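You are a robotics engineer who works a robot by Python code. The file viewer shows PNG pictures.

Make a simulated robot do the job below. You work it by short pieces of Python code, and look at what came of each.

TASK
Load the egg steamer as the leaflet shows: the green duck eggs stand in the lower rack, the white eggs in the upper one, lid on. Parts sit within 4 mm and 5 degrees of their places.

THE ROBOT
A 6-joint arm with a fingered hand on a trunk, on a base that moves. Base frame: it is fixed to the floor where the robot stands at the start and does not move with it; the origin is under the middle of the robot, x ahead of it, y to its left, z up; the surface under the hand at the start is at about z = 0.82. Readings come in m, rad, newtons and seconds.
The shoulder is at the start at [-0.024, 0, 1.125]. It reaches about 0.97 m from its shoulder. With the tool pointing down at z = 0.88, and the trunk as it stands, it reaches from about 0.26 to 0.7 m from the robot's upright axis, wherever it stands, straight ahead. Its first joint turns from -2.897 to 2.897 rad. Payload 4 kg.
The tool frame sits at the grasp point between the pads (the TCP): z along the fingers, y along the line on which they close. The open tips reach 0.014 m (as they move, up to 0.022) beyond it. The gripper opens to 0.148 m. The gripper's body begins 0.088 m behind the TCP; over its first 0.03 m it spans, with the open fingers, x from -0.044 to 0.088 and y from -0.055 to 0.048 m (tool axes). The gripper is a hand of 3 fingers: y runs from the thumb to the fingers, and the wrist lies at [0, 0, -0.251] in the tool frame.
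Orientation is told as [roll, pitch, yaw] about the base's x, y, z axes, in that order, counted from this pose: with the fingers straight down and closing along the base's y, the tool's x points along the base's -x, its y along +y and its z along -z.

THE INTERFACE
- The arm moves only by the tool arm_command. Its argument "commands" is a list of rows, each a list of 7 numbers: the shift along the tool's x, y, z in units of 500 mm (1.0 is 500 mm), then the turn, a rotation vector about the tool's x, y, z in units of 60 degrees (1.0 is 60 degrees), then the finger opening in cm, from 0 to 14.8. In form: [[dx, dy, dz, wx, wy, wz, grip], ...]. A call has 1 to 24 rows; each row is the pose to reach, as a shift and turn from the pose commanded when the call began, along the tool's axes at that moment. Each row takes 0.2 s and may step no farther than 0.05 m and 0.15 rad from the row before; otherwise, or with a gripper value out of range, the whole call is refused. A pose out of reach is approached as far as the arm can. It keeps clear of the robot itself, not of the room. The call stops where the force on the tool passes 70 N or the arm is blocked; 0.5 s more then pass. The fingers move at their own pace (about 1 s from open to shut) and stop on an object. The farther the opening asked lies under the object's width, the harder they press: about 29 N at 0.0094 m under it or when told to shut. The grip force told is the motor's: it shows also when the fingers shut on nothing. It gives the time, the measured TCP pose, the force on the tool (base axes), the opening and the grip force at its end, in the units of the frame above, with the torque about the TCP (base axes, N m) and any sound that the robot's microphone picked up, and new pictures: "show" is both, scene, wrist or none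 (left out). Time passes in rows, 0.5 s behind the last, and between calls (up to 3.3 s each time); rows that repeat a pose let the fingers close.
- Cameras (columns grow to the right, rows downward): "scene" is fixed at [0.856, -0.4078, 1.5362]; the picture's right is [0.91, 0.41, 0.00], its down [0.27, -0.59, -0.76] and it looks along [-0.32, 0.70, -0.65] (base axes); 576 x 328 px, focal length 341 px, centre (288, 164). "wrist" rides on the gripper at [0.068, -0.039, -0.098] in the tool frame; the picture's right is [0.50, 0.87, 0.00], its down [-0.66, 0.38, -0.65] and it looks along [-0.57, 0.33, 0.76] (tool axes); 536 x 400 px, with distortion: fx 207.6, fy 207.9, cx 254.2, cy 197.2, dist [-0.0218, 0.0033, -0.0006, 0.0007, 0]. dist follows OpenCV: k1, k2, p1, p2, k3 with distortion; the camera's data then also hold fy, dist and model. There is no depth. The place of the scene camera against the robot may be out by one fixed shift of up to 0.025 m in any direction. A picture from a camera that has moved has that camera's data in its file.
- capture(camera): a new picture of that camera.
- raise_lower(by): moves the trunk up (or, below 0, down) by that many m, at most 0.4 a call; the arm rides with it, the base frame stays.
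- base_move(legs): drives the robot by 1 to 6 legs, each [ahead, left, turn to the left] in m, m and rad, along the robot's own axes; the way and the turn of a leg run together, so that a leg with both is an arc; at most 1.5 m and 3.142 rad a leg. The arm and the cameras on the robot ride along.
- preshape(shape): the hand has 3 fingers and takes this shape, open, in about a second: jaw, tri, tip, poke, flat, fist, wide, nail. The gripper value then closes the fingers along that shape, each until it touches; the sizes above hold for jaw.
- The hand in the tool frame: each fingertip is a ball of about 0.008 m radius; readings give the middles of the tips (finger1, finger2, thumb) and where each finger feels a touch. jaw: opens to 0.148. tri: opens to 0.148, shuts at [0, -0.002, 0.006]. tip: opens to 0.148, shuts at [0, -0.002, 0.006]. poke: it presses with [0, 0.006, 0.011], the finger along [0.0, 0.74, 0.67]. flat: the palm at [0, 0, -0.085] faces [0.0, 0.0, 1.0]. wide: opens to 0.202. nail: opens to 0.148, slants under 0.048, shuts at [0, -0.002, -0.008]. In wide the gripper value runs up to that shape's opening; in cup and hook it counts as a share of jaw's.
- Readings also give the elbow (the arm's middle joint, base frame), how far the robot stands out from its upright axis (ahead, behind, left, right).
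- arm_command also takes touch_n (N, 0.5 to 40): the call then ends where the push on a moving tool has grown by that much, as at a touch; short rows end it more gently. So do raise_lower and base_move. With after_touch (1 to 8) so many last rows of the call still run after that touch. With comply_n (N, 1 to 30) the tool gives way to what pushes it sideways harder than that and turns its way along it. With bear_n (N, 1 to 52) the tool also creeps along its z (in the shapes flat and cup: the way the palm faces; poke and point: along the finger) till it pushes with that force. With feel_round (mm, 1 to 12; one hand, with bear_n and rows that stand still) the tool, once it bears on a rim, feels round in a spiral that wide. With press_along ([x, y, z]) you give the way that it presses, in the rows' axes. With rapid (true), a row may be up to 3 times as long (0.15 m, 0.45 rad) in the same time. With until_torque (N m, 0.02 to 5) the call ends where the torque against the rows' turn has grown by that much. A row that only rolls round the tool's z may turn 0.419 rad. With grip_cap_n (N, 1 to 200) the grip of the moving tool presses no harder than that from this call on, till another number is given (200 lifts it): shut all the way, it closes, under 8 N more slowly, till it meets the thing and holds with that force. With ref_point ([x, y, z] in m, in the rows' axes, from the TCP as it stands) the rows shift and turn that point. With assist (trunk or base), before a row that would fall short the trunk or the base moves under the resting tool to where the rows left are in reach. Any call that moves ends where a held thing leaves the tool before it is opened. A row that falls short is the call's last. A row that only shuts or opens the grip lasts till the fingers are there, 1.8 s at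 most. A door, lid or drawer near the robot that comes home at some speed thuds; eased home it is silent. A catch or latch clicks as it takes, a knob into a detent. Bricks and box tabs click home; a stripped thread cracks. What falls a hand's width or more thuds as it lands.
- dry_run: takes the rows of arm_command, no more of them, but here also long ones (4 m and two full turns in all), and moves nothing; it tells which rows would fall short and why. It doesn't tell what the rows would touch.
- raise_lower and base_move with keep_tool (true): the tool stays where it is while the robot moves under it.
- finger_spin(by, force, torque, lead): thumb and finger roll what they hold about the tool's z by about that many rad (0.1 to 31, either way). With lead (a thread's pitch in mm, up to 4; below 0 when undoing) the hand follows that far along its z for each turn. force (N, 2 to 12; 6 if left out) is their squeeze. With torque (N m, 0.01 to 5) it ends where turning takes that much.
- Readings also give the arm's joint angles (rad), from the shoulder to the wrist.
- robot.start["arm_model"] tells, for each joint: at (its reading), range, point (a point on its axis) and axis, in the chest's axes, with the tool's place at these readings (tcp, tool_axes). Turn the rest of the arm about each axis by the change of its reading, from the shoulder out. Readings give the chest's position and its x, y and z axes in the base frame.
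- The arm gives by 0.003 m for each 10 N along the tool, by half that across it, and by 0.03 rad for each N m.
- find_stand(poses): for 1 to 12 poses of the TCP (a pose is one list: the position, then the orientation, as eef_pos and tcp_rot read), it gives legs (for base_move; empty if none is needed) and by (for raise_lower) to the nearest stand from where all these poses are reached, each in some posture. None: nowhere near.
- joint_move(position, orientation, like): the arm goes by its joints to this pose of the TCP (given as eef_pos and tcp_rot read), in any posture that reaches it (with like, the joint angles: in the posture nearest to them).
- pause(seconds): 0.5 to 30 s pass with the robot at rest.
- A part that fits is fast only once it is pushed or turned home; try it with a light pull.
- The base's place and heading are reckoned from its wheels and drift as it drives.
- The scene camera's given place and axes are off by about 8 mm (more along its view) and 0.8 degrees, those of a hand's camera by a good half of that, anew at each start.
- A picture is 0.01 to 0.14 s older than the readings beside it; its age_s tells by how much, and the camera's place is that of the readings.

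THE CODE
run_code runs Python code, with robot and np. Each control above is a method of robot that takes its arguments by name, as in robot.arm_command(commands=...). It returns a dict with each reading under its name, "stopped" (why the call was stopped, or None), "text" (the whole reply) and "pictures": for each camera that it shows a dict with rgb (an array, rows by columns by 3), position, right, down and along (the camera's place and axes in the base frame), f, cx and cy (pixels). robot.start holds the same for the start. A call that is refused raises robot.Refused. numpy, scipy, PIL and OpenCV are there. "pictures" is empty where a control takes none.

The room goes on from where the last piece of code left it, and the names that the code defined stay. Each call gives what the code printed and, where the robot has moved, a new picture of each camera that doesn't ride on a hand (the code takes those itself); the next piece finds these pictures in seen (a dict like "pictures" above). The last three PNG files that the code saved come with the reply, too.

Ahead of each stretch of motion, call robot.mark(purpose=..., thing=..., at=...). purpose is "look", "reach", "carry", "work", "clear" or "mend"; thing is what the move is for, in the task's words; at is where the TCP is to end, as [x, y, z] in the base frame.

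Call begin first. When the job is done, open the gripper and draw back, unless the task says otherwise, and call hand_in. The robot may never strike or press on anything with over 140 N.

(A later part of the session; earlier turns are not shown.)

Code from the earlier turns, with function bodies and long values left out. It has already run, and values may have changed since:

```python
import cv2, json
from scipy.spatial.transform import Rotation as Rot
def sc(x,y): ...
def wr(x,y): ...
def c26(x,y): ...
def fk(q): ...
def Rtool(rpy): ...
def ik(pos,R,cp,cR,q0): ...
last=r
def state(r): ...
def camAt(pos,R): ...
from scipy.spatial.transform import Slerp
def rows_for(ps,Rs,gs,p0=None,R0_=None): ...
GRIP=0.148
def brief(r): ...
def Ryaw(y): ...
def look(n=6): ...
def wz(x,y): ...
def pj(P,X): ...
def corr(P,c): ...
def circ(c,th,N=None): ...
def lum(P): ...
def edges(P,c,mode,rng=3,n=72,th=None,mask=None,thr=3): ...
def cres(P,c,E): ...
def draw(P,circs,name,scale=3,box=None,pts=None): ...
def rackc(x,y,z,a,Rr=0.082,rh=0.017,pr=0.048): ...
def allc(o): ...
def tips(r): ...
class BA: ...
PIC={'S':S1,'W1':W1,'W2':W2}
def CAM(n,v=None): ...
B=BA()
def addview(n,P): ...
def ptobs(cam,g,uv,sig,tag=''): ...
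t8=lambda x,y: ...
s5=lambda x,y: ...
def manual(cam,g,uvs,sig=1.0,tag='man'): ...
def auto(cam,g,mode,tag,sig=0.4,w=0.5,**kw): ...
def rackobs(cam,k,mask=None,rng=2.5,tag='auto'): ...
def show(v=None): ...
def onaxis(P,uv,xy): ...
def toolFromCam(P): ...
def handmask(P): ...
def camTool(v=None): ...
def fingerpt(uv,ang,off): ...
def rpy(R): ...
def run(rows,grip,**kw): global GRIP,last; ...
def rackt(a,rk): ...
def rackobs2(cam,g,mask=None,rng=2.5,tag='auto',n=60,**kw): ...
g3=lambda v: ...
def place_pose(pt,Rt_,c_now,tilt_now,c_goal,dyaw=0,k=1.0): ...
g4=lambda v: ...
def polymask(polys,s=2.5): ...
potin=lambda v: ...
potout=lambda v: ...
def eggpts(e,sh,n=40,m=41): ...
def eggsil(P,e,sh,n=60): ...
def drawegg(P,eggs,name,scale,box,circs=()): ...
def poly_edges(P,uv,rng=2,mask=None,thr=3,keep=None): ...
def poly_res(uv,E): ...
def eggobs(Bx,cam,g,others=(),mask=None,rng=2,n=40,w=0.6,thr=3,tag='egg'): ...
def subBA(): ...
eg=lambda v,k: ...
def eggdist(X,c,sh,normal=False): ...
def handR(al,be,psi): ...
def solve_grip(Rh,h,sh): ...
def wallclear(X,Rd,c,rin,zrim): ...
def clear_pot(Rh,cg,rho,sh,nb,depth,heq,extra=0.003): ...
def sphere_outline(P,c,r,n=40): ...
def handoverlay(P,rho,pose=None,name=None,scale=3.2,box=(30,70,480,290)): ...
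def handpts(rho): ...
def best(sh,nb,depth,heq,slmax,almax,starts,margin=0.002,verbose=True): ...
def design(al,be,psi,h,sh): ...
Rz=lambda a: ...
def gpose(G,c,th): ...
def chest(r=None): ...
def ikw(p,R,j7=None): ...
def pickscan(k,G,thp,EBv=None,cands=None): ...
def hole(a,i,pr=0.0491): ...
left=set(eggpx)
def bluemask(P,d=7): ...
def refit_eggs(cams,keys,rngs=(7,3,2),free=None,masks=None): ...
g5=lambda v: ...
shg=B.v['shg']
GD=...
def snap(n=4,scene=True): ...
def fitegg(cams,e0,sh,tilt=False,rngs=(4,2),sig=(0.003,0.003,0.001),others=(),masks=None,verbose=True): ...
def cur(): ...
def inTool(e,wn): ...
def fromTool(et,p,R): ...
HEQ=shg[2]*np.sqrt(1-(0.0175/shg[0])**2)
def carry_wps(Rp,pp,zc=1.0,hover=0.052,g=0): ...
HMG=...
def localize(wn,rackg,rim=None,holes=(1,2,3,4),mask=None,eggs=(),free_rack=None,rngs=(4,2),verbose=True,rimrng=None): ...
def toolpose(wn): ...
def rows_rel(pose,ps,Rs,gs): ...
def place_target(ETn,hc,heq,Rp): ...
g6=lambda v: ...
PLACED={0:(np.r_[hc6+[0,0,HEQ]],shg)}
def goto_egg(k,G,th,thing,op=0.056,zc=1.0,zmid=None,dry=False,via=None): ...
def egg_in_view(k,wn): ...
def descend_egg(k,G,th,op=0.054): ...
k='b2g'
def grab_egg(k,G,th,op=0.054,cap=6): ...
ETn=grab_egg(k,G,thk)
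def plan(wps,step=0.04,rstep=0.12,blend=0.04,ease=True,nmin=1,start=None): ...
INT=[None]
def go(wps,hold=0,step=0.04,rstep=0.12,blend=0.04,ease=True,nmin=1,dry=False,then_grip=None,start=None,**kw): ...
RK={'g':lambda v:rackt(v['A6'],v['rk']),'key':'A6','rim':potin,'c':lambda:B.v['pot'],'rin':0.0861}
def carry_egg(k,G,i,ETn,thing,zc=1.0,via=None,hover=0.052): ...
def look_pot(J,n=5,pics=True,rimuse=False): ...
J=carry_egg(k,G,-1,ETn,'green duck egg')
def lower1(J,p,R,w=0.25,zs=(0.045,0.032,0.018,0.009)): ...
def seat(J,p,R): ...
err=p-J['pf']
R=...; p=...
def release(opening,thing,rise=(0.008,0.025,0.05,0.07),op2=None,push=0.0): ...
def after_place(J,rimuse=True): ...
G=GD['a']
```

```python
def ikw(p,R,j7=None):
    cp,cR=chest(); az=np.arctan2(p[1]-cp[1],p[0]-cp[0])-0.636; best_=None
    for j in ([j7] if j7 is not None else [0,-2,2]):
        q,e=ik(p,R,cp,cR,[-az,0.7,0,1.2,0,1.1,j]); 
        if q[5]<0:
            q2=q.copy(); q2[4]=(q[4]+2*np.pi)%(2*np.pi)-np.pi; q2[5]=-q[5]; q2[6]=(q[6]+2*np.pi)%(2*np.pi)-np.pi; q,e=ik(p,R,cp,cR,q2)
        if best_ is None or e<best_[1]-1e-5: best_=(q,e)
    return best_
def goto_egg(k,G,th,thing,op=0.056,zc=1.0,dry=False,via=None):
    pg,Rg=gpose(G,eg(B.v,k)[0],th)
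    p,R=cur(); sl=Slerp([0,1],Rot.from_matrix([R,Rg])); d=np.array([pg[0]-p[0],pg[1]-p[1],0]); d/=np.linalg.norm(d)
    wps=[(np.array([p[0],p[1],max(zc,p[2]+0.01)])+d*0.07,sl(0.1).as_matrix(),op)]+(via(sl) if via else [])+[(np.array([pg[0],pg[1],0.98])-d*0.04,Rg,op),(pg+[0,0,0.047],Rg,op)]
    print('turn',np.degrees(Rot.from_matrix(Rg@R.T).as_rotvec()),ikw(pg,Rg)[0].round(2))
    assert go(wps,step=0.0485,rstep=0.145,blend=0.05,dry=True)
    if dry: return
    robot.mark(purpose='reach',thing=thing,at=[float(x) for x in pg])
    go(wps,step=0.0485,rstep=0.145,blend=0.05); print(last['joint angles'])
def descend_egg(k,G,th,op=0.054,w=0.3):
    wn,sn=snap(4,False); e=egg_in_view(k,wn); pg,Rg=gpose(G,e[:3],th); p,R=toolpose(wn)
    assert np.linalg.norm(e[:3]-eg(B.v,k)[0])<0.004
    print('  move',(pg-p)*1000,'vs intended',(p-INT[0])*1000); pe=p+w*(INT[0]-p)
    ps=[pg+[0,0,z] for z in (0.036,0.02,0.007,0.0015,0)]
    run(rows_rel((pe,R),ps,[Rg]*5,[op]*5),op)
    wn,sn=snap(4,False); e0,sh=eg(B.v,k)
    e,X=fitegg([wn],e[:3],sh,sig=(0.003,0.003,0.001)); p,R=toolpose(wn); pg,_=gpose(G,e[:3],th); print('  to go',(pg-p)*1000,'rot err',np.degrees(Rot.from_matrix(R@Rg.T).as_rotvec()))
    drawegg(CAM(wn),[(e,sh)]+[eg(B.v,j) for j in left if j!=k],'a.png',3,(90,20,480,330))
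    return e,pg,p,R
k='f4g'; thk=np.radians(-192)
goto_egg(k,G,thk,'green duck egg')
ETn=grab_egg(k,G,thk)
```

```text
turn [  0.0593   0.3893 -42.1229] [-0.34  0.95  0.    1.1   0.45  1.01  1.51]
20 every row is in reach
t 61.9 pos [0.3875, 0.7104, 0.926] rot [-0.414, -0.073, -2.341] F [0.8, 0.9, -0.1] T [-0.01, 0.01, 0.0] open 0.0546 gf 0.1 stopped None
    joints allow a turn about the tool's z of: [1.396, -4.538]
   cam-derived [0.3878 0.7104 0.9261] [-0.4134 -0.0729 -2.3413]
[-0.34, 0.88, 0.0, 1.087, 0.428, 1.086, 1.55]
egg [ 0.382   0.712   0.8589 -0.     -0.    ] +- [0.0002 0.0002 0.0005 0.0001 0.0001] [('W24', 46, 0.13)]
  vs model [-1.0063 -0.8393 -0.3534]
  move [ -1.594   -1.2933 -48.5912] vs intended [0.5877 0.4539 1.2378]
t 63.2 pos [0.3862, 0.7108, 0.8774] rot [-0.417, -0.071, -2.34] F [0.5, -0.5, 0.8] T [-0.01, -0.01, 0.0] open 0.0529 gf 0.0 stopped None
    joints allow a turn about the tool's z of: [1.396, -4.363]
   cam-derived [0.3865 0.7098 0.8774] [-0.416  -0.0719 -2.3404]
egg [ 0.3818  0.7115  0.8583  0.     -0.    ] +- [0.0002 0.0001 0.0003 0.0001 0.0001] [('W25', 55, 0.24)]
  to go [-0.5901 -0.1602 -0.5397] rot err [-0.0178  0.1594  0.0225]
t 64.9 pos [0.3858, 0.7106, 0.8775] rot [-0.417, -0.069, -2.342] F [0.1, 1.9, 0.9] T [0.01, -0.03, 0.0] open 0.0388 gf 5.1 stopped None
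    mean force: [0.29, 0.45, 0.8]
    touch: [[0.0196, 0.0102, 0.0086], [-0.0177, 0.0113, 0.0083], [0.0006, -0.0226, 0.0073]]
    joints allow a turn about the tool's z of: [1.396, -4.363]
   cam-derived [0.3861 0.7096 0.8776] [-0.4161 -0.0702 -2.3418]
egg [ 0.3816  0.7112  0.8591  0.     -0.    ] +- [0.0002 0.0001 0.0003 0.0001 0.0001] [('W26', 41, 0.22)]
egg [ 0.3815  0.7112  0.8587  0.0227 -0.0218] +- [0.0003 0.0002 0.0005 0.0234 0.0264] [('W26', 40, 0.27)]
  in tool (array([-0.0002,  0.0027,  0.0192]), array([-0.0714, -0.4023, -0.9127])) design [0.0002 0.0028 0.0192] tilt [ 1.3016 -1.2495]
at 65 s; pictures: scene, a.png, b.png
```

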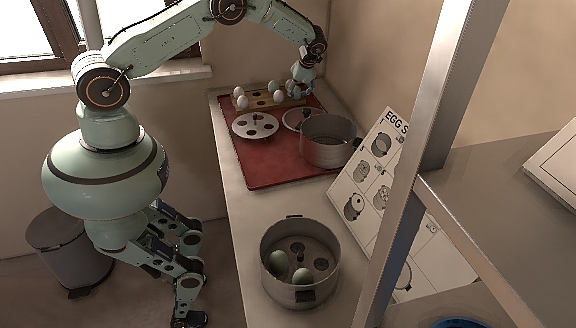

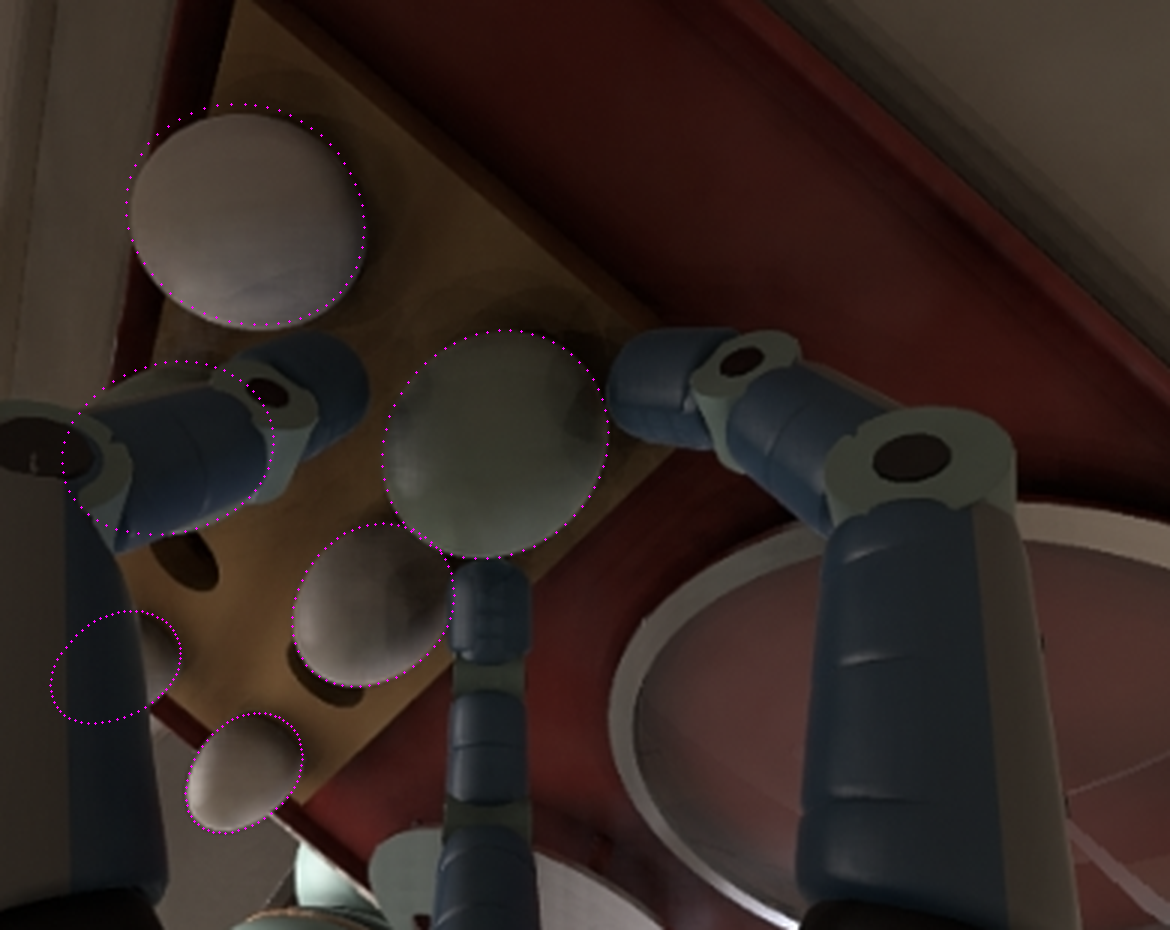

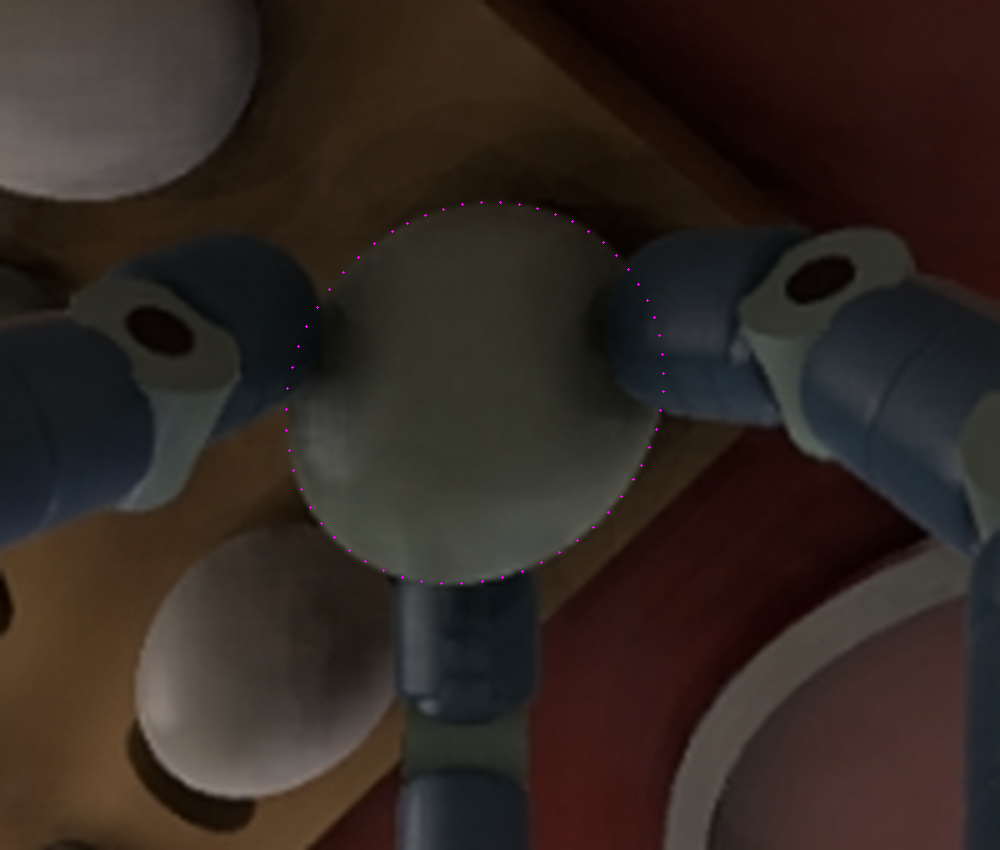

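```python
J=carry_egg(k,G,-2,ETn,'green duck egg')
wn,sn,p,R=look_pot(J,pics=False); print('vs intended',(p-INT[0])*1000)
assert np.linalg.norm(p-INT[0])<0.006
lower1(J,p,R,zs=(0.045,0.032,0.018,0.011,0.009))
wn,sn,p,R=look_pot(J)
```

```text
q place [0.93 0.88 0.   1.32 0.55 1.11 1.02]
21 every row is in reach
t 69.6 pos [0.6805, 0.0405, 0.9391] rot [-0.407, -0.07, 3.104] F [0.9, 0.3, -1.0] T [0.03, 0.01, -0.01] open 0.037 gf 5.2 stopped None
    touch: [[0.0188, 0.0113, 0.0082], [-0.0172, 0.0109, 0.0076], [0.0002, -0.0215, 0.0072]]
    joints allow a turn about the tool's z of: [1.92, -4.014]
   cam-derived [0.6799 0.0399 0.9375] [-0.4065 -0.0712  3.1041]
d [ 0.002  -0.     -0.0016  0.0004  0.0016  0.0005] [(30, 0.19), (12, 0.21)] 
  egg-hole [ 1.6689 -2.3342 51.8381] slip [ 0.075  -0.1609 -0.8467] axis [0.     0.0103 0.9999]
vs intended [ 1.702  -2.1742 -0.1193]
t 71.0 pos [0.6782, 0.0419, 0.895] rot [-0.417, -0.067, 3.096] F [-0.8, 0.3, -1.0] T [0.03, 0.0, -0.02] open 0.0367 gf 5.7 stopped None
    touch: [[0.0195, 0.011, 0.0085], [-0.0181, 0.0107, 0.0078], [0.0, -0.0206, 0.0074]]
    joints allow a turn about the tool's z of: [1.92, -4.014]
   cam-derived [0.6789 0.0419 0.8946] [-0.4171 -0.0666  3.0955]
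d [ 0.0017  0.0003  0.0006 -0.0003  0.0007  0.0005] [(30, 0.15)] 
  egg-hole [0.2491 0.6736 8.8679] slip [ 0.0036 -0.1816 -1.0114] axis [-0.0055 -0.0009  1.    ]
at 71 s; pictures: scene, a.png, b.png
```

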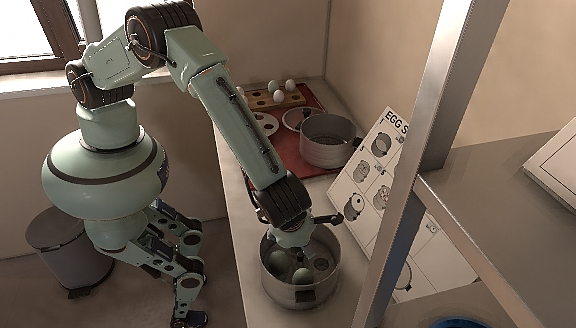

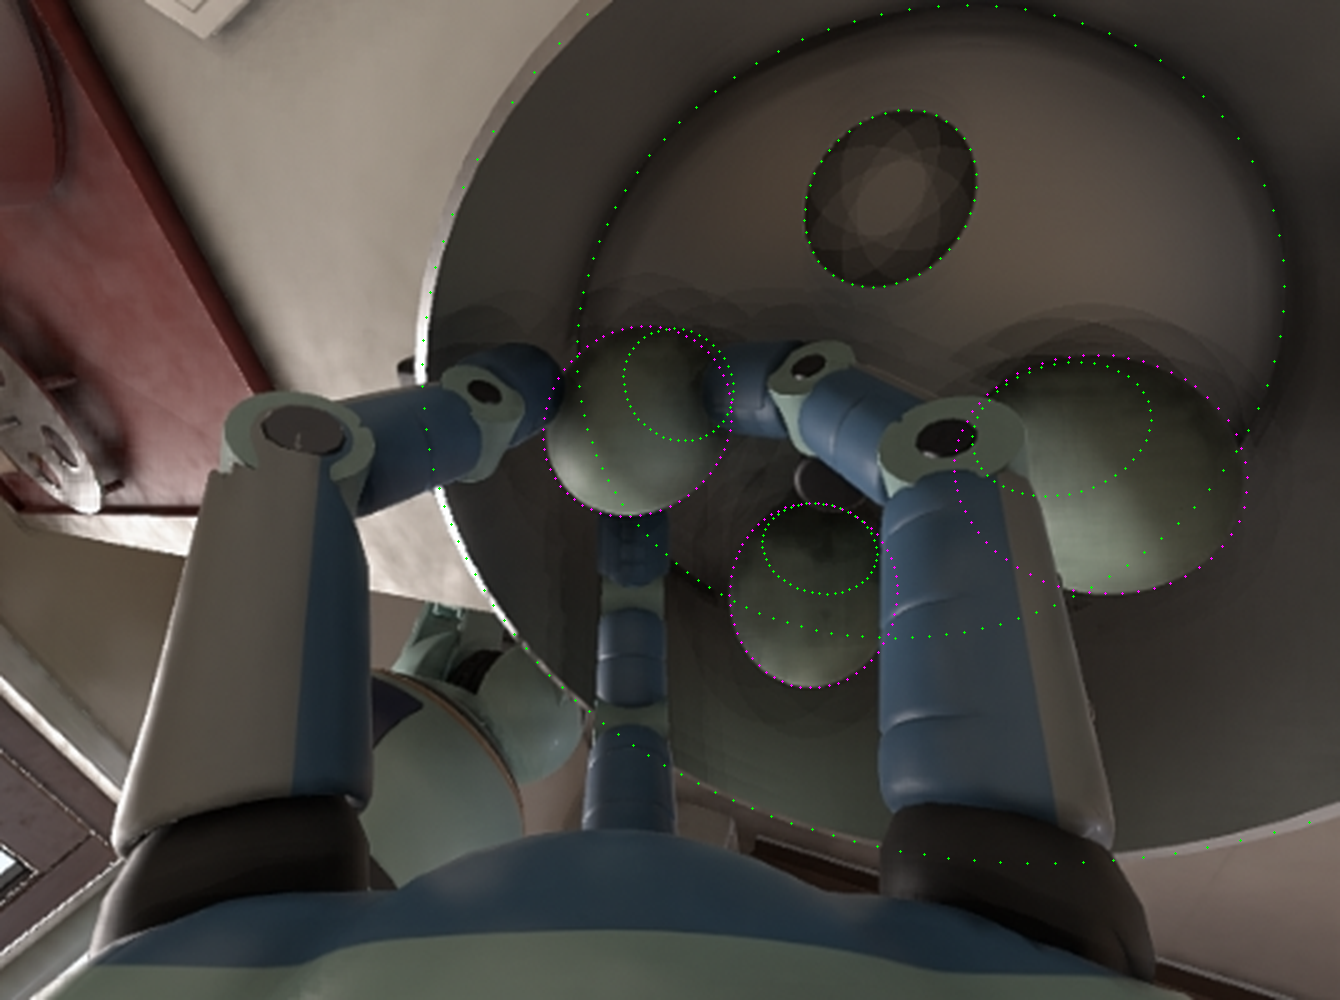

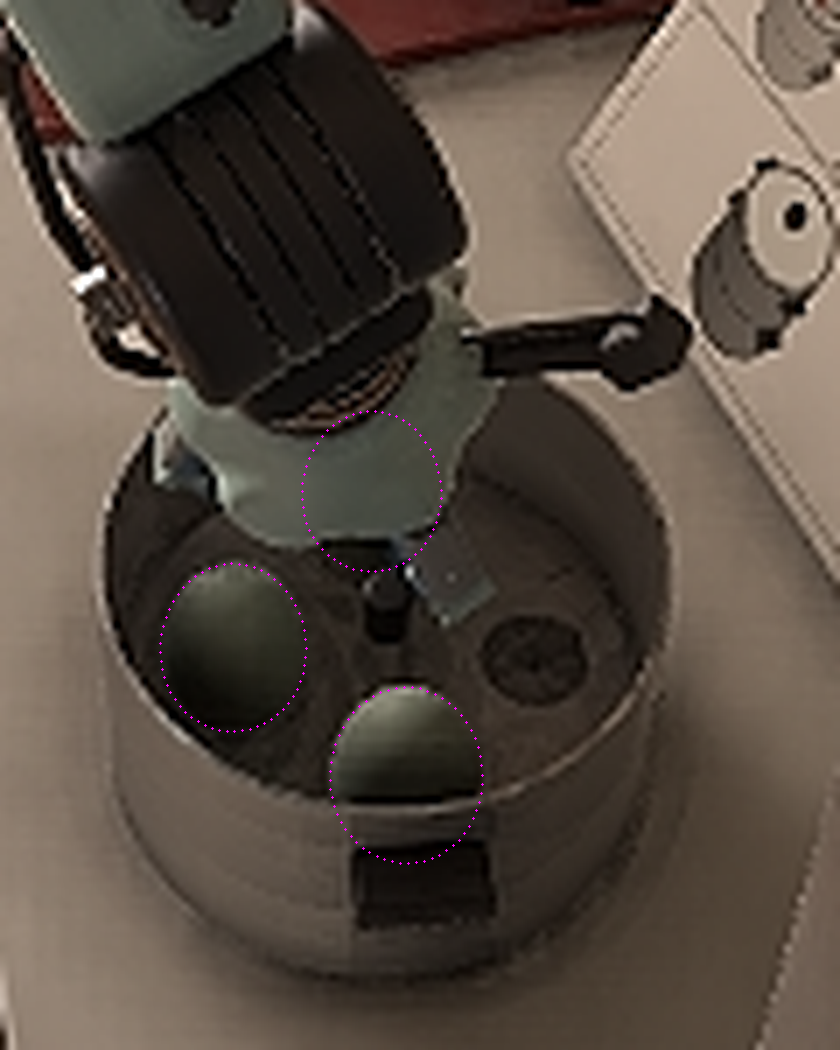

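```python
J['pf']=J['pf']+[-0.0004,-0.0004,0.001]
seat(J,p,R); wn,sn,p,R=look_pot(J,pics=False)
ec=p+R@J['ET'][0]
e,X=fitegg([wn],ec,J['sh'],tilt=True,sig=(0.001,0.001,0.001)); print((e[:3]-J['hc'])*1000,np.degrees(e[3:]))
drawegg(CAM(wn),[(e,shg)],'a.png',5,(160,90,360,260))
```

```text
t 72.6 pos [0.6789, 0.0406, 0.888] rot [-0.412, -0.075, 3.104] F [0.8, 0.5, 0.8] T [0.0, -0.02, 0.01] open 0.0368 gf 6.3 stopped stopped in row 5: the force on the tool changed by as much as was asked; the commanded pose now lies on the row's line, as far along as the tool got
    touch: [[0.0194, 0.0115, 0.0082], [-0.0172, 0.0109, 0.0075], [-0.0001, -0.021, 0.0066]]
    joints allow a turn about the tool's z of: [1.92, -4.014]
    stopped in row 5: the force on the tool changed by as much as was asked; the commanded pose now lies on the row's line, as far along as the tool got
   cam-derived [0.6784 0.0406 0.8873] [-0.4123 -0.076   3.1034]
d [ 0.002  -0.0011  0.      0.0005  0.0009  0.0003] [(30, 0.18)] 
  egg-hole [-0.1666 -0.0738  0.8825] slip [ 0.1564 -0.0365 -0.9765] axis [0.0048 0.003  1.    ]
egg [ 0.6783  0.0449  0.8655  0.0067 -0.0114] +- [0.0003 0.0002 0.0006 0.0252 0.0269] [('W29', 35, 0.16)]
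[-0.1282 -0.0364 17.6182] [ 0.3843 -0.651 ]
at 73 s; pictures: scene, a.png
```

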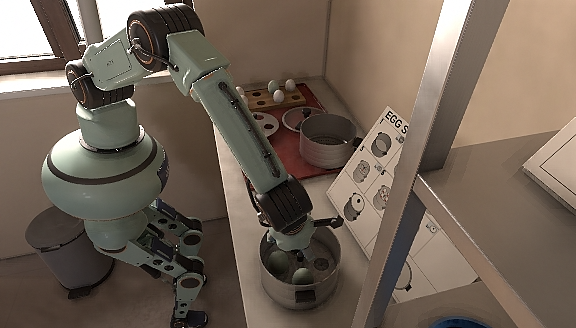

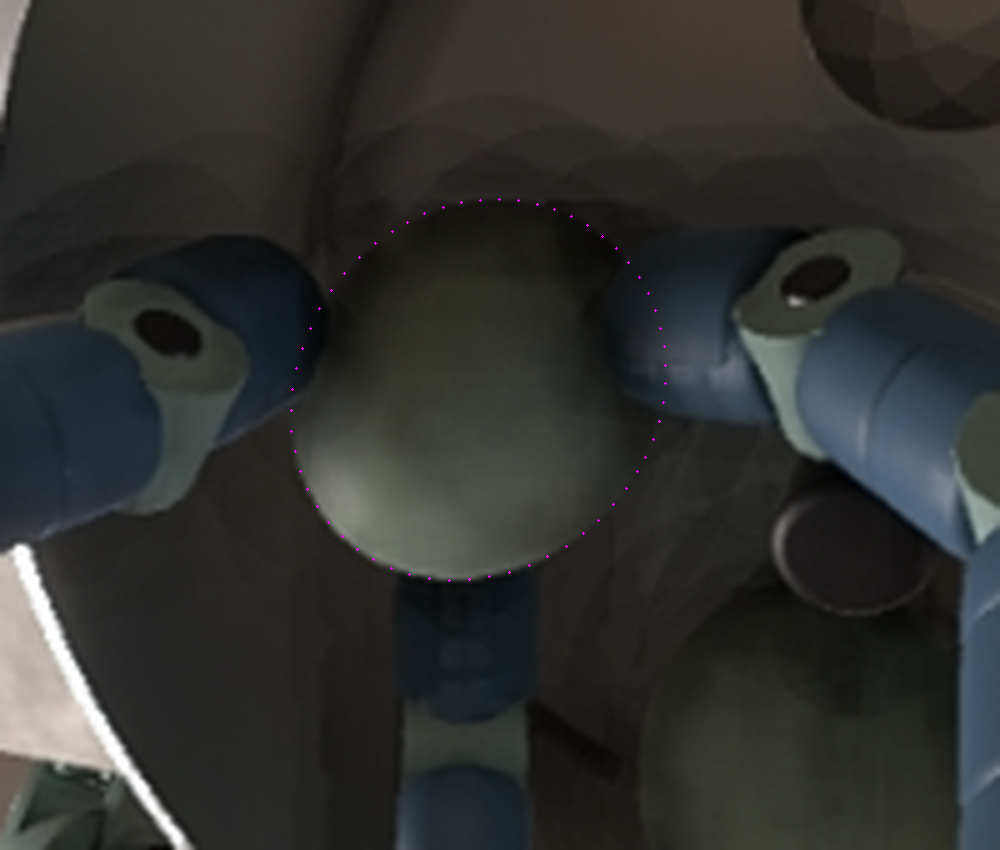

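```python
release(0.045,'green duck egg',op2=0.05)
wn,sn=after_place(J)
def clear_world(pf,Rp,rho,a,c,rin,zrim,eggs):
    P,Rd,Fi=handpts(rho); X=P@Rp.T+pf; out={'wall':wallclear(X,Rd,c,rin,zrim).min()}
    r=np.hypot(X[:,0]-a[0],X[:,1]-a[1]); z=X[:,2]-a[2]
    out['post']=min((np.hypot(np.maximum(r-0.0078,0),np.maximum(0,np.maximum(z-0.043,0.027-z)))-Rd).min(),(np.hypot(r-0.004,np.maximum(0,z-0.03))-Rd).min())
    for j,(e_,s_) in eggs.items(): out['n%d'%j]=(eggdist(X,e_[:3],s_)-Rd).min()
    return {k:round(float(v*1000),1) for k,v in out.items()}
hc,thh=hole(B.v['A6'],-3)
for d_ in [(21,205,123,0.0143),(22,203,123,0.0140),(23,203,123,0.0135),(22,200,122,0.014),(22,200,124,0.014),(23,200,125,0.0135),(22,205,120,0.014),(20,200,122,0.0143)]:
    Gx=design(*d_,shg); pf,Rp=gpose(Gx,hc+[0,0,HEQ],thh)
    print(d_,Gx['sl'].round(0),clear_world(pf,Rp,Gx['rho']-0.001,B.v['A6'],B.v['pot'],0.0861,0.9146,PLACED),clear_world(pf,Rp,Gx['rho']+0.0015,B.v['A6'],B.v['pot'],0.0861,0.9146,PLACED))
_=pickscan('b3g',GD['b4'],0,cands=np.radians(np.arange(-275,-235,7.5)))
```

```text
t 74.7 pos [0.6775, 0.0421, 0.9569] rot [-0.412, -0.075, 3.104] F [1.0, -0.3, -0.5] T [0.01, 0.01, 0.02] open 0.0487 gf 0.0 stopped None
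    joints allow a turn about the tool's z of: [1.92, -4.014]
   cam-derived [0.6768 0.0415 0.9571] [-0.4124 -0.0754  3.103 ]
d [ 0.0018 -0.0008 -0.0012  0.0002  0.0013  0.0002] [(30, 0.12), (54, 0.5)] [ 0.703   0.0023  0.848  -1.0511  0.0002  0.0029]
  rack off centre [2.1582 1.7244]
  egg 0 off [ 0.1 -0.   0.8] tilt [-0.6 -0.2] +- [1.4 2. ]
  egg -1 off [ 0.3 -0.   0.5] tilt [-1.  -2.1] +- [2.9 2.8]
  egg -2 off [-0.2 -0.2 -0.1] tilt [ 0.5 -0.7] +- [2.2 1.8]
(21, 205, 123, 0.0143) [20. 21.  9.] {'wall': 1.7, 'post': -1.1, 'n0': 16.2, 'n-1': 22.7, 'n-2': 4.9} {'wall': -0.5, 'post': -0.2, 'n0': 16.1, 'n-1': 21.7, 'n-2': 3.6}
(22, 203, 123, 0.014) [19. 21.  9.] {'wall': 1.9, 'post': -1.0, 'n0': 15.7, 'n-1': 21.4, 'n-2': 4.1} {'wall': -0.3, 'post': -0.0, 'n0': 15.6, 'n-1': 20.4, 'n-2': 2.8}
(23, 203, 123, 0.0135) [18. 22.  9.] {'wall': 1.9, 'post': -1.0, 'n0': 15.2, 'n-1': 20.2, 'n-2': 3.7} {'wall': -0.2, 'post': 0.0, 'n0': 15.1, 'n-1': 19.2, 'n-2': 2.4}
(22, 200, 122, 0.014) [19. 22.  9.] {'wall': 1.7, 'post': 0.2, 'n0': 15.0, 'n-1': 21.7, 'n-2': 3.0} {'wall': -0.4, 'post': 1.2, 'n0': 14.9, 'n-1': 20.8, 'n-2': 1.7}
(22, 200, 124, 0.014) [19. 22.  8.] {'wall': 2.2, 'post': -1.1, 'n0': 16.4, 'n-1': 20.4, 'n-2': 4.0} {'wall': -0.0, 'post': -0.1, 'n0': 16.4, 'n-1': 19.4, 'n-2': 2.7}
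(23, 200, 125, 0.0135) [19. 22.  7.] {'wall': 2.4, 'post': -1.7, 'n0': 16.6, 'n-1': 18.5, 'n-2': 4.0} {'wall': 0.3, 'post': -0.7, 'n0': 16.6, 'n-1': 17.5, 'n-2': 2.8}
(22, 205, 120, 0.014) [20. 21.  8.] {'wall': 1.2, 'post': 0.8, 'n0': 13.6, 'n-1': 23.6, 'n-2': 3.3} {'wall': -0.9, 'post': 1.7, 'n0': 13.4, 'n-1': 22.8, 'n-2': 1.9}
(20, 200, 122, 0.0143) [18. 21.  9.] {'wall': 1.3, 'post': 0.5, 'n0': 15.9, 'n-1': 23.8, 'n-2': 3.6} {'wall': -0.9, 'post': 1.4, 'n0': 15.8, 'n-1': 22.8, 'n-2': 2.2}
    th -275 clear 19.3 wall 0.078 q [-0.54  0.71  0.    1.6   0.4   0.47  1.91] err 0.0 elbow hi 1.56
    th -268 clear 18.4 wall 0.078 q [-0.53  0.73  0.    1.57  0.43  0.54  1.76] err 0.0 elbow hi 1.52
    th -260 clear 13.9 wall 0.078 q [-0.52  0.75  0.    1.52  0.44  0.61  1.62] err 0.0 elbow hi 1.47
    th -253 clear 9.3 wall 0.08 q [-0.51  0.77  0.    1.47  0.44  0.69  1.5 ] err 0.0 elbow hi 1.42
    th -245 clear 4.7 wall 0.082 q [-0.5   0.8   0.    1.41  0.43  0.77  1.39] err 0.0 elbow hi 1.36
    th -237 clear 0.5 wall 0.078 q [-0.5   0.82  0.    1.35  0.41  0.84  1.28] err 0.0 elbow hi 1.3
at 75 s; pictures: scene, a.png, b.png
```

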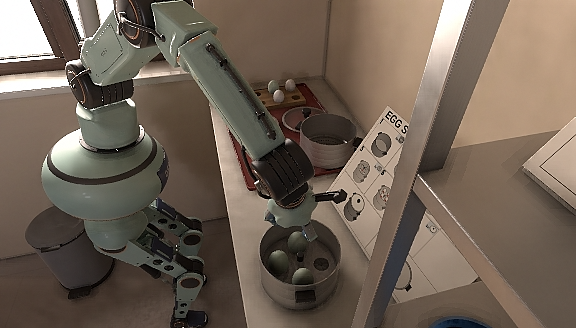

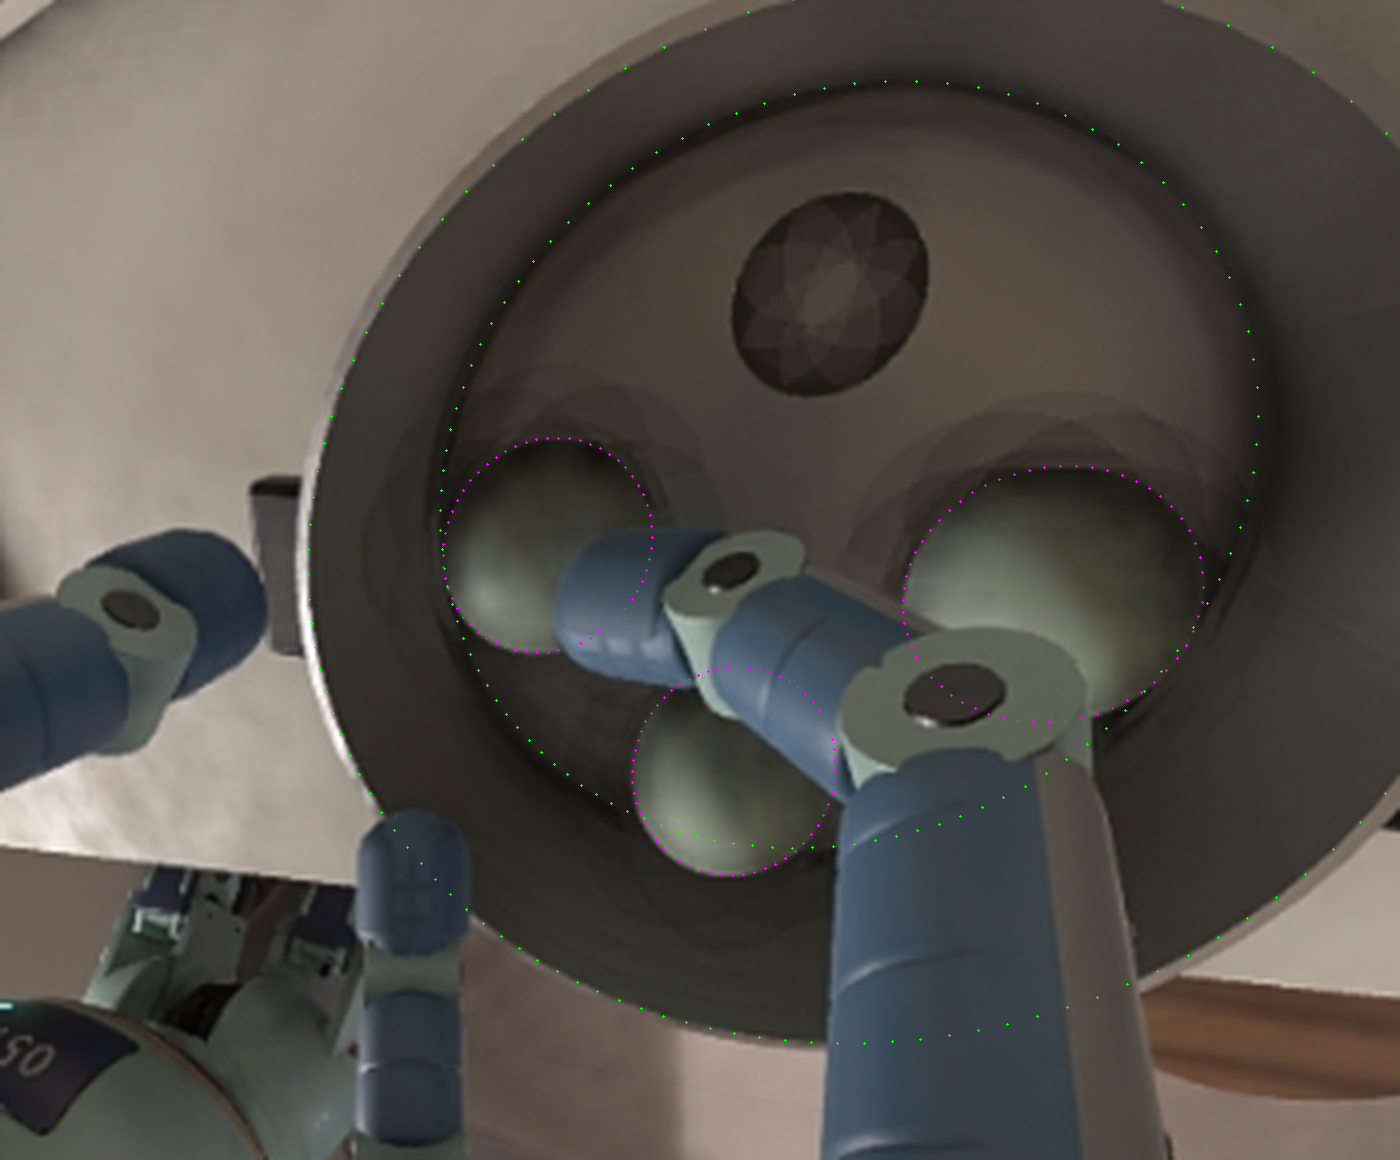

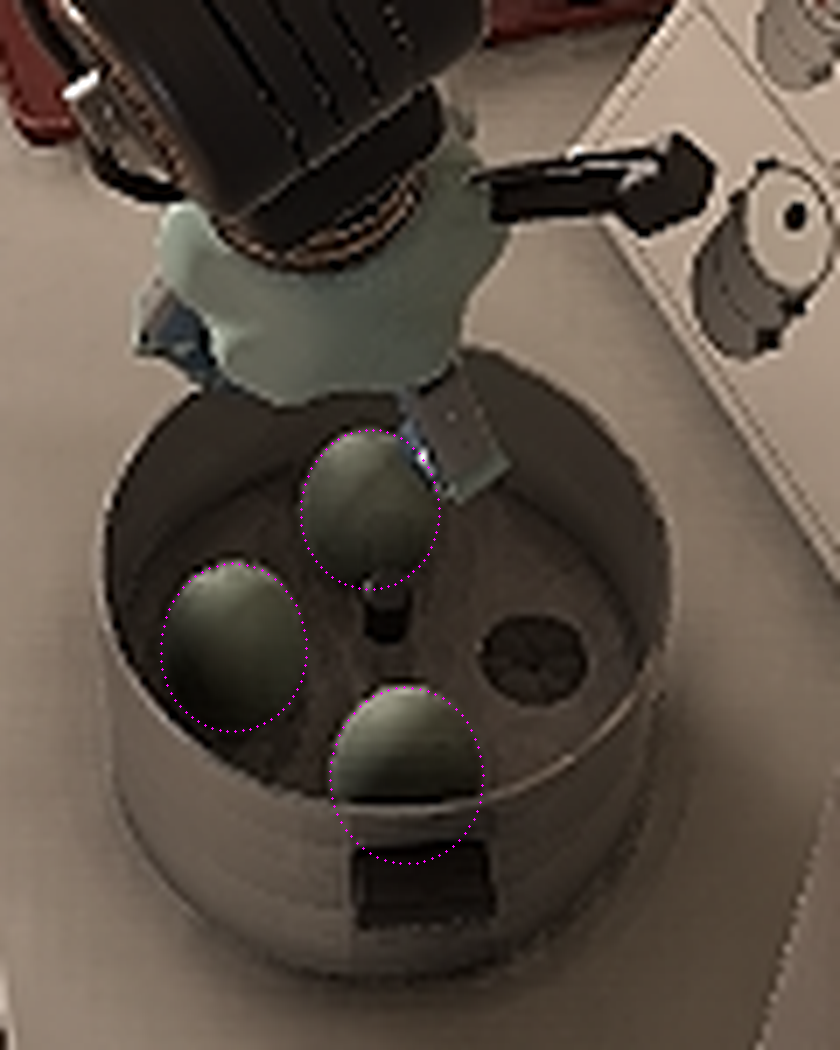

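```python
G=design(21,201,122,0.0143,shg); pf,Rp=gpose(G,hc+[0,0,HEQ],thh)
print(G['sl'],clear_world(pf,Rp,G['rho']-0.001,B.v['A6'],B.v['pot'],0.0861,0.9146,PLACED),clear_world(pf,Rp,G['rho']+0.0015,B.v['A6'],B.v['pot'],0.0861,0.9146,PLACED))
k='b3g'; thk=np.radians(-258)
_=pickscan(k,G,0,cands=[thk])
goto_egg(k,G,thk,'green duck egg')
ETn=grab_egg(k,G,thk,cap=7.8)
```

```text
[18.7388 22.5769 10.3986] {'wall': 1.6, 'post': 0.2, 'n0': 15.5, 'n-1': 22.9, 'n-2': 3.6} {'wall': -0.6, 'post': 1.1, 'n0': 15.3, 'n-1': 22.0, 'n-2': 2.3}
    th -258 clear 13.7 wall 0.079 q [-0.52  0.74  0.    1.53  0.44  0.59  1.6 ] err 0.0 elbow hi 1.49
turn [ 0.099  -8.9958 45.4171] [-0.52  0.75  0.    1.52  0.44  0.6   1.61]
20 every row is in reach
t 79.1 pos [0.2846, 0.7149, 0.928] rot [-0.363, 0.07, -2.387] F [0.1, -0.2, 0.9] T [0.0, -0.02, 0.01] open 0.0549 gf 0.0 stopped None
    joints allow a turn about the tool's z of: [1.222, -4.538]
   cam-derived [0.2847 0.7136 0.9274] [-0.3627  0.0714 -2.3871]
[-0.527, 0.67, 0.0, 1.517, 0.394, 0.67, 1.665]
egg [ 0.2789  0.7156  0.858  -0.      0.    ] +- [0.0002 0.0001 0.0005 0.0001 0.0001] [('W31', 49, 0.1)]
  vs model [-2.2719 -1.1842 -1.2602]
  move [ -3.3401  -0.8332 -48.8206] vs intended [ 1.0682 -0.351   0.5604]
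t 80.4 pos [0.282, 0.7112, 0.8768] rot [-0.359, 0.063, -2.386] F [-0.2, 0.3, 0.0] T [-0.04, 0.03, -0.02] open 0.0532 gf 0.0 stopped None
    joints allow a turn about the tool's z of: [1.396, -4.538]
   cam-derived [0.2814 0.7103 0.8773] [-0.3594  0.0622 -2.3856]
egg [ 0.2792  0.7151  0.8579  0.     -0.    ] +- [0.0001 0.0001 0.0003 0.0001 0.0001] [('W32', 58, 0.22)]
  to go [ 0.8877  1.378  -0.0446] rot err [-0.3009  0.2675  0.0491]
t 82.0 pos [0.2824, 0.7122, 0.8783] rot [-0.359, 0.063, -2.386] F [0.5, -0.4, 0.0] T [0.03, 0.0, 0.0] open 0.0382 gf 7.5 stopped None
    mean force: [-0.26, -0.17, 0.3]
    touch: [[0.0196, 0.0111, 0.0074], [-0.0182, 0.0108, 0.0084], [0.0011, -0.0218, 0.0074]]
    joints allow a turn about the tool's z of: [1.396, -4.538]
   cam-derived [0.283  0.712  0.8773] [-0.3597  0.0636 -2.3859]
egg [ 0.2805  0.7157  0.8571 -0.      0.    ] +- [0.0002 0.0001 0.0003 0.0001 0.0001] [('W33', 42, 0.51)]
egg [ 0.2805  0.7157  0.857   0.0009 -0.0048] +- [0.0002 0.0001 0.0005 0.0281 0.0269] [('W33', 39, 0.16)]
  in tool (array([-0.0008,  0.0021,  0.0197]), array([ 0.0642, -0.3518, -0.9339])) design [-0.0003  0.0026  0.0203] tilt [ 0.0524 -0.2751]
at 82 s; pictures: scene, a.png, b.png
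```

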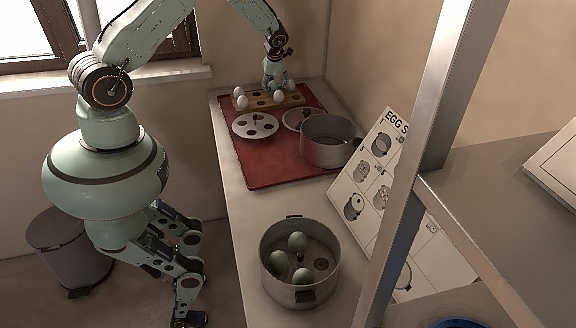

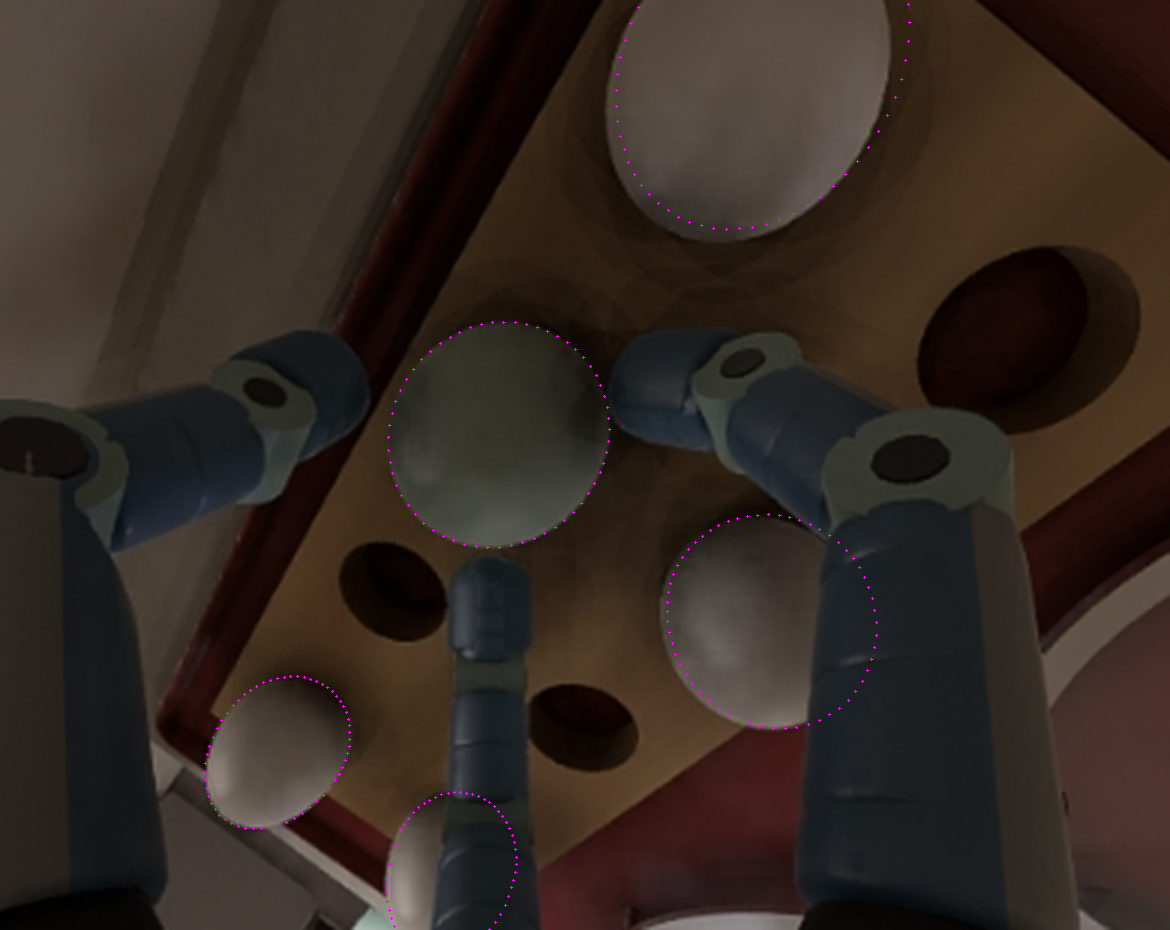

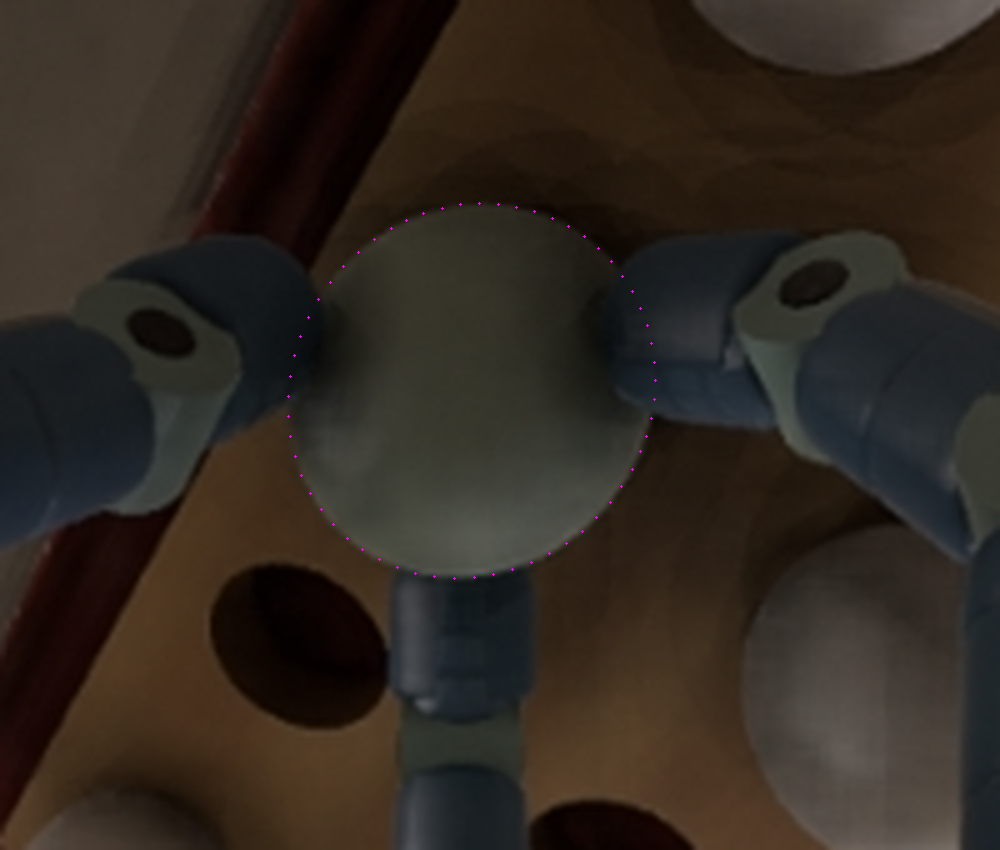

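```python
def localize2(wn,holes,rim,eggs,mask=None,rngs=(4,2),verbose=True):
    X=subBA(); dk='d'+wn; X.add(dk,np.zeros(6),[.0012]*3+[.002]*3); m0=(HMG if mask is None else mask).copy(); m=m0.copy()
    for e_,s_ in eggs:
        po=pj(CAM(wn),eggsil(CAM(wn),e_,s_)).astype(np.int32); mm=np.zeros_like(m); cv2.fillPoly(mm,[po],1); m|=cv2.dilate(mm,np.ones((9,9),np.uint8))
    def au(g,mode,mk,w=0.5,**kw):
        E=edges(CAM(wn,X.v),g(X.v),mode,mask=mk,**kw)
        if len(E)>2: X.obs.append(dict(cam=wn,f=lambda P,v,g=g,E=E:cres(P,g(v),E),sig=0.4,tag='',E=E,w=w))
    for rng in rngs:
        X.obs=[]
        for i in holes: au(lambda v,i=i:RK['g'](v)[i],1,m,n=30,rng=rng,thr=2)
        if rim: au(RK['rim'],1,m0,w=0.2,n=90,rng=rng+1,thr=5)
        for j,(e_,s_) in enumerate(eggs): eggobs(X,wn,lambda v,e_=e_,s_=s_:(e_,s_),[q for jj,q in enumerate(eggs) if jj!=j],mask=m0,rng=rng,thr=2.5,w=0.25)
        X.solve(free=[dk])
    B.v[dk]=X.v[dk]
    if verbose: print('d',X.v[dk],[(len(o['E']),round(float(np.std(o['f'](CAM(wn,X.v),X.v))),2)) for o in X.obs])
def look_pot(J,n=5,pics=True,rimuse=True):
    wn,sn=snap(n); occ=[j%4+1 for j in PLACED]; hs=[h for h in (1,2,3,4) if h not in occ]
    localize2(wn,hs,rimuse,list(PLACED.values()))
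    p,R=toolpose(wn); ec=p+R@J['ET'][0]
    e,_=fitegg([wn],ec,J['sh'],sig=(0.001,0.001,0.001),verbose=False); J['e']=e
    print('  egg-hole',(e[:3]-J['hc']-[0,0,J['heq']])*1000,'slip',(e[:3]-ec)*1000,'axis',R@J['ET'][1])
    if pics:
        drawegg(CAM(wn),[(ec,J['sh'])]+list(PLACED.values()),'a.png',2.5,None,circs=RK['g'](B.v)+[RK['rim'](B.v)])
        drawegg(CAM(sn),[(ec,J['sh'])]+list(PLACED.values()),'b.png',7,(245,150,365,320))
    return wn,sn,p,R
J=carry_egg(k,G,-3,ETn,'green duck egg')
wn,sn,p,R=look_pot(J); print('vs intended',(p-INT[0])*1000)
```

```text
q place [0.91 0.84 0.   1.37 0.64 0.79 1.36]
23 every row is in reach
t 87.1 pos [0.7432, 0.0236, 0.9381] rot [-0.365, 0.072, 2.639] F [-0.1, 0.2, -0.5] T [-0.02, 0.0, 0.01] open 0.0389 gf 7.8 stopped None
    touch: [[0.0197, 0.0103, 0.0066], [-0.0169, 0.01, 0.0076], [0.0012, -0.022, 0.0061]]
    joints allow a turn about the tool's z of: [1.571, -4.363]
   cam-derived [0.7425 0.024  0.9379] [-0.3641  0.0716  2.6388]
d [ 0.0027 -0.0012 -0.0019  0.      0.0016 -0.0004] [(7, 0.2), (48, 0.24), (9, 0.09), (38, 0.42), (10, 0.22)]
  egg-hole [ 1.9073 -1.2969 52.5291] slip [ 0.757  -0.1451 -0.2842] axis [-0.0079  0.0021  1.    ]
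vs intended [ 1.0817 -1.1588  0.8014]
at 87 s; pictures: scene, a.png, b.png
```

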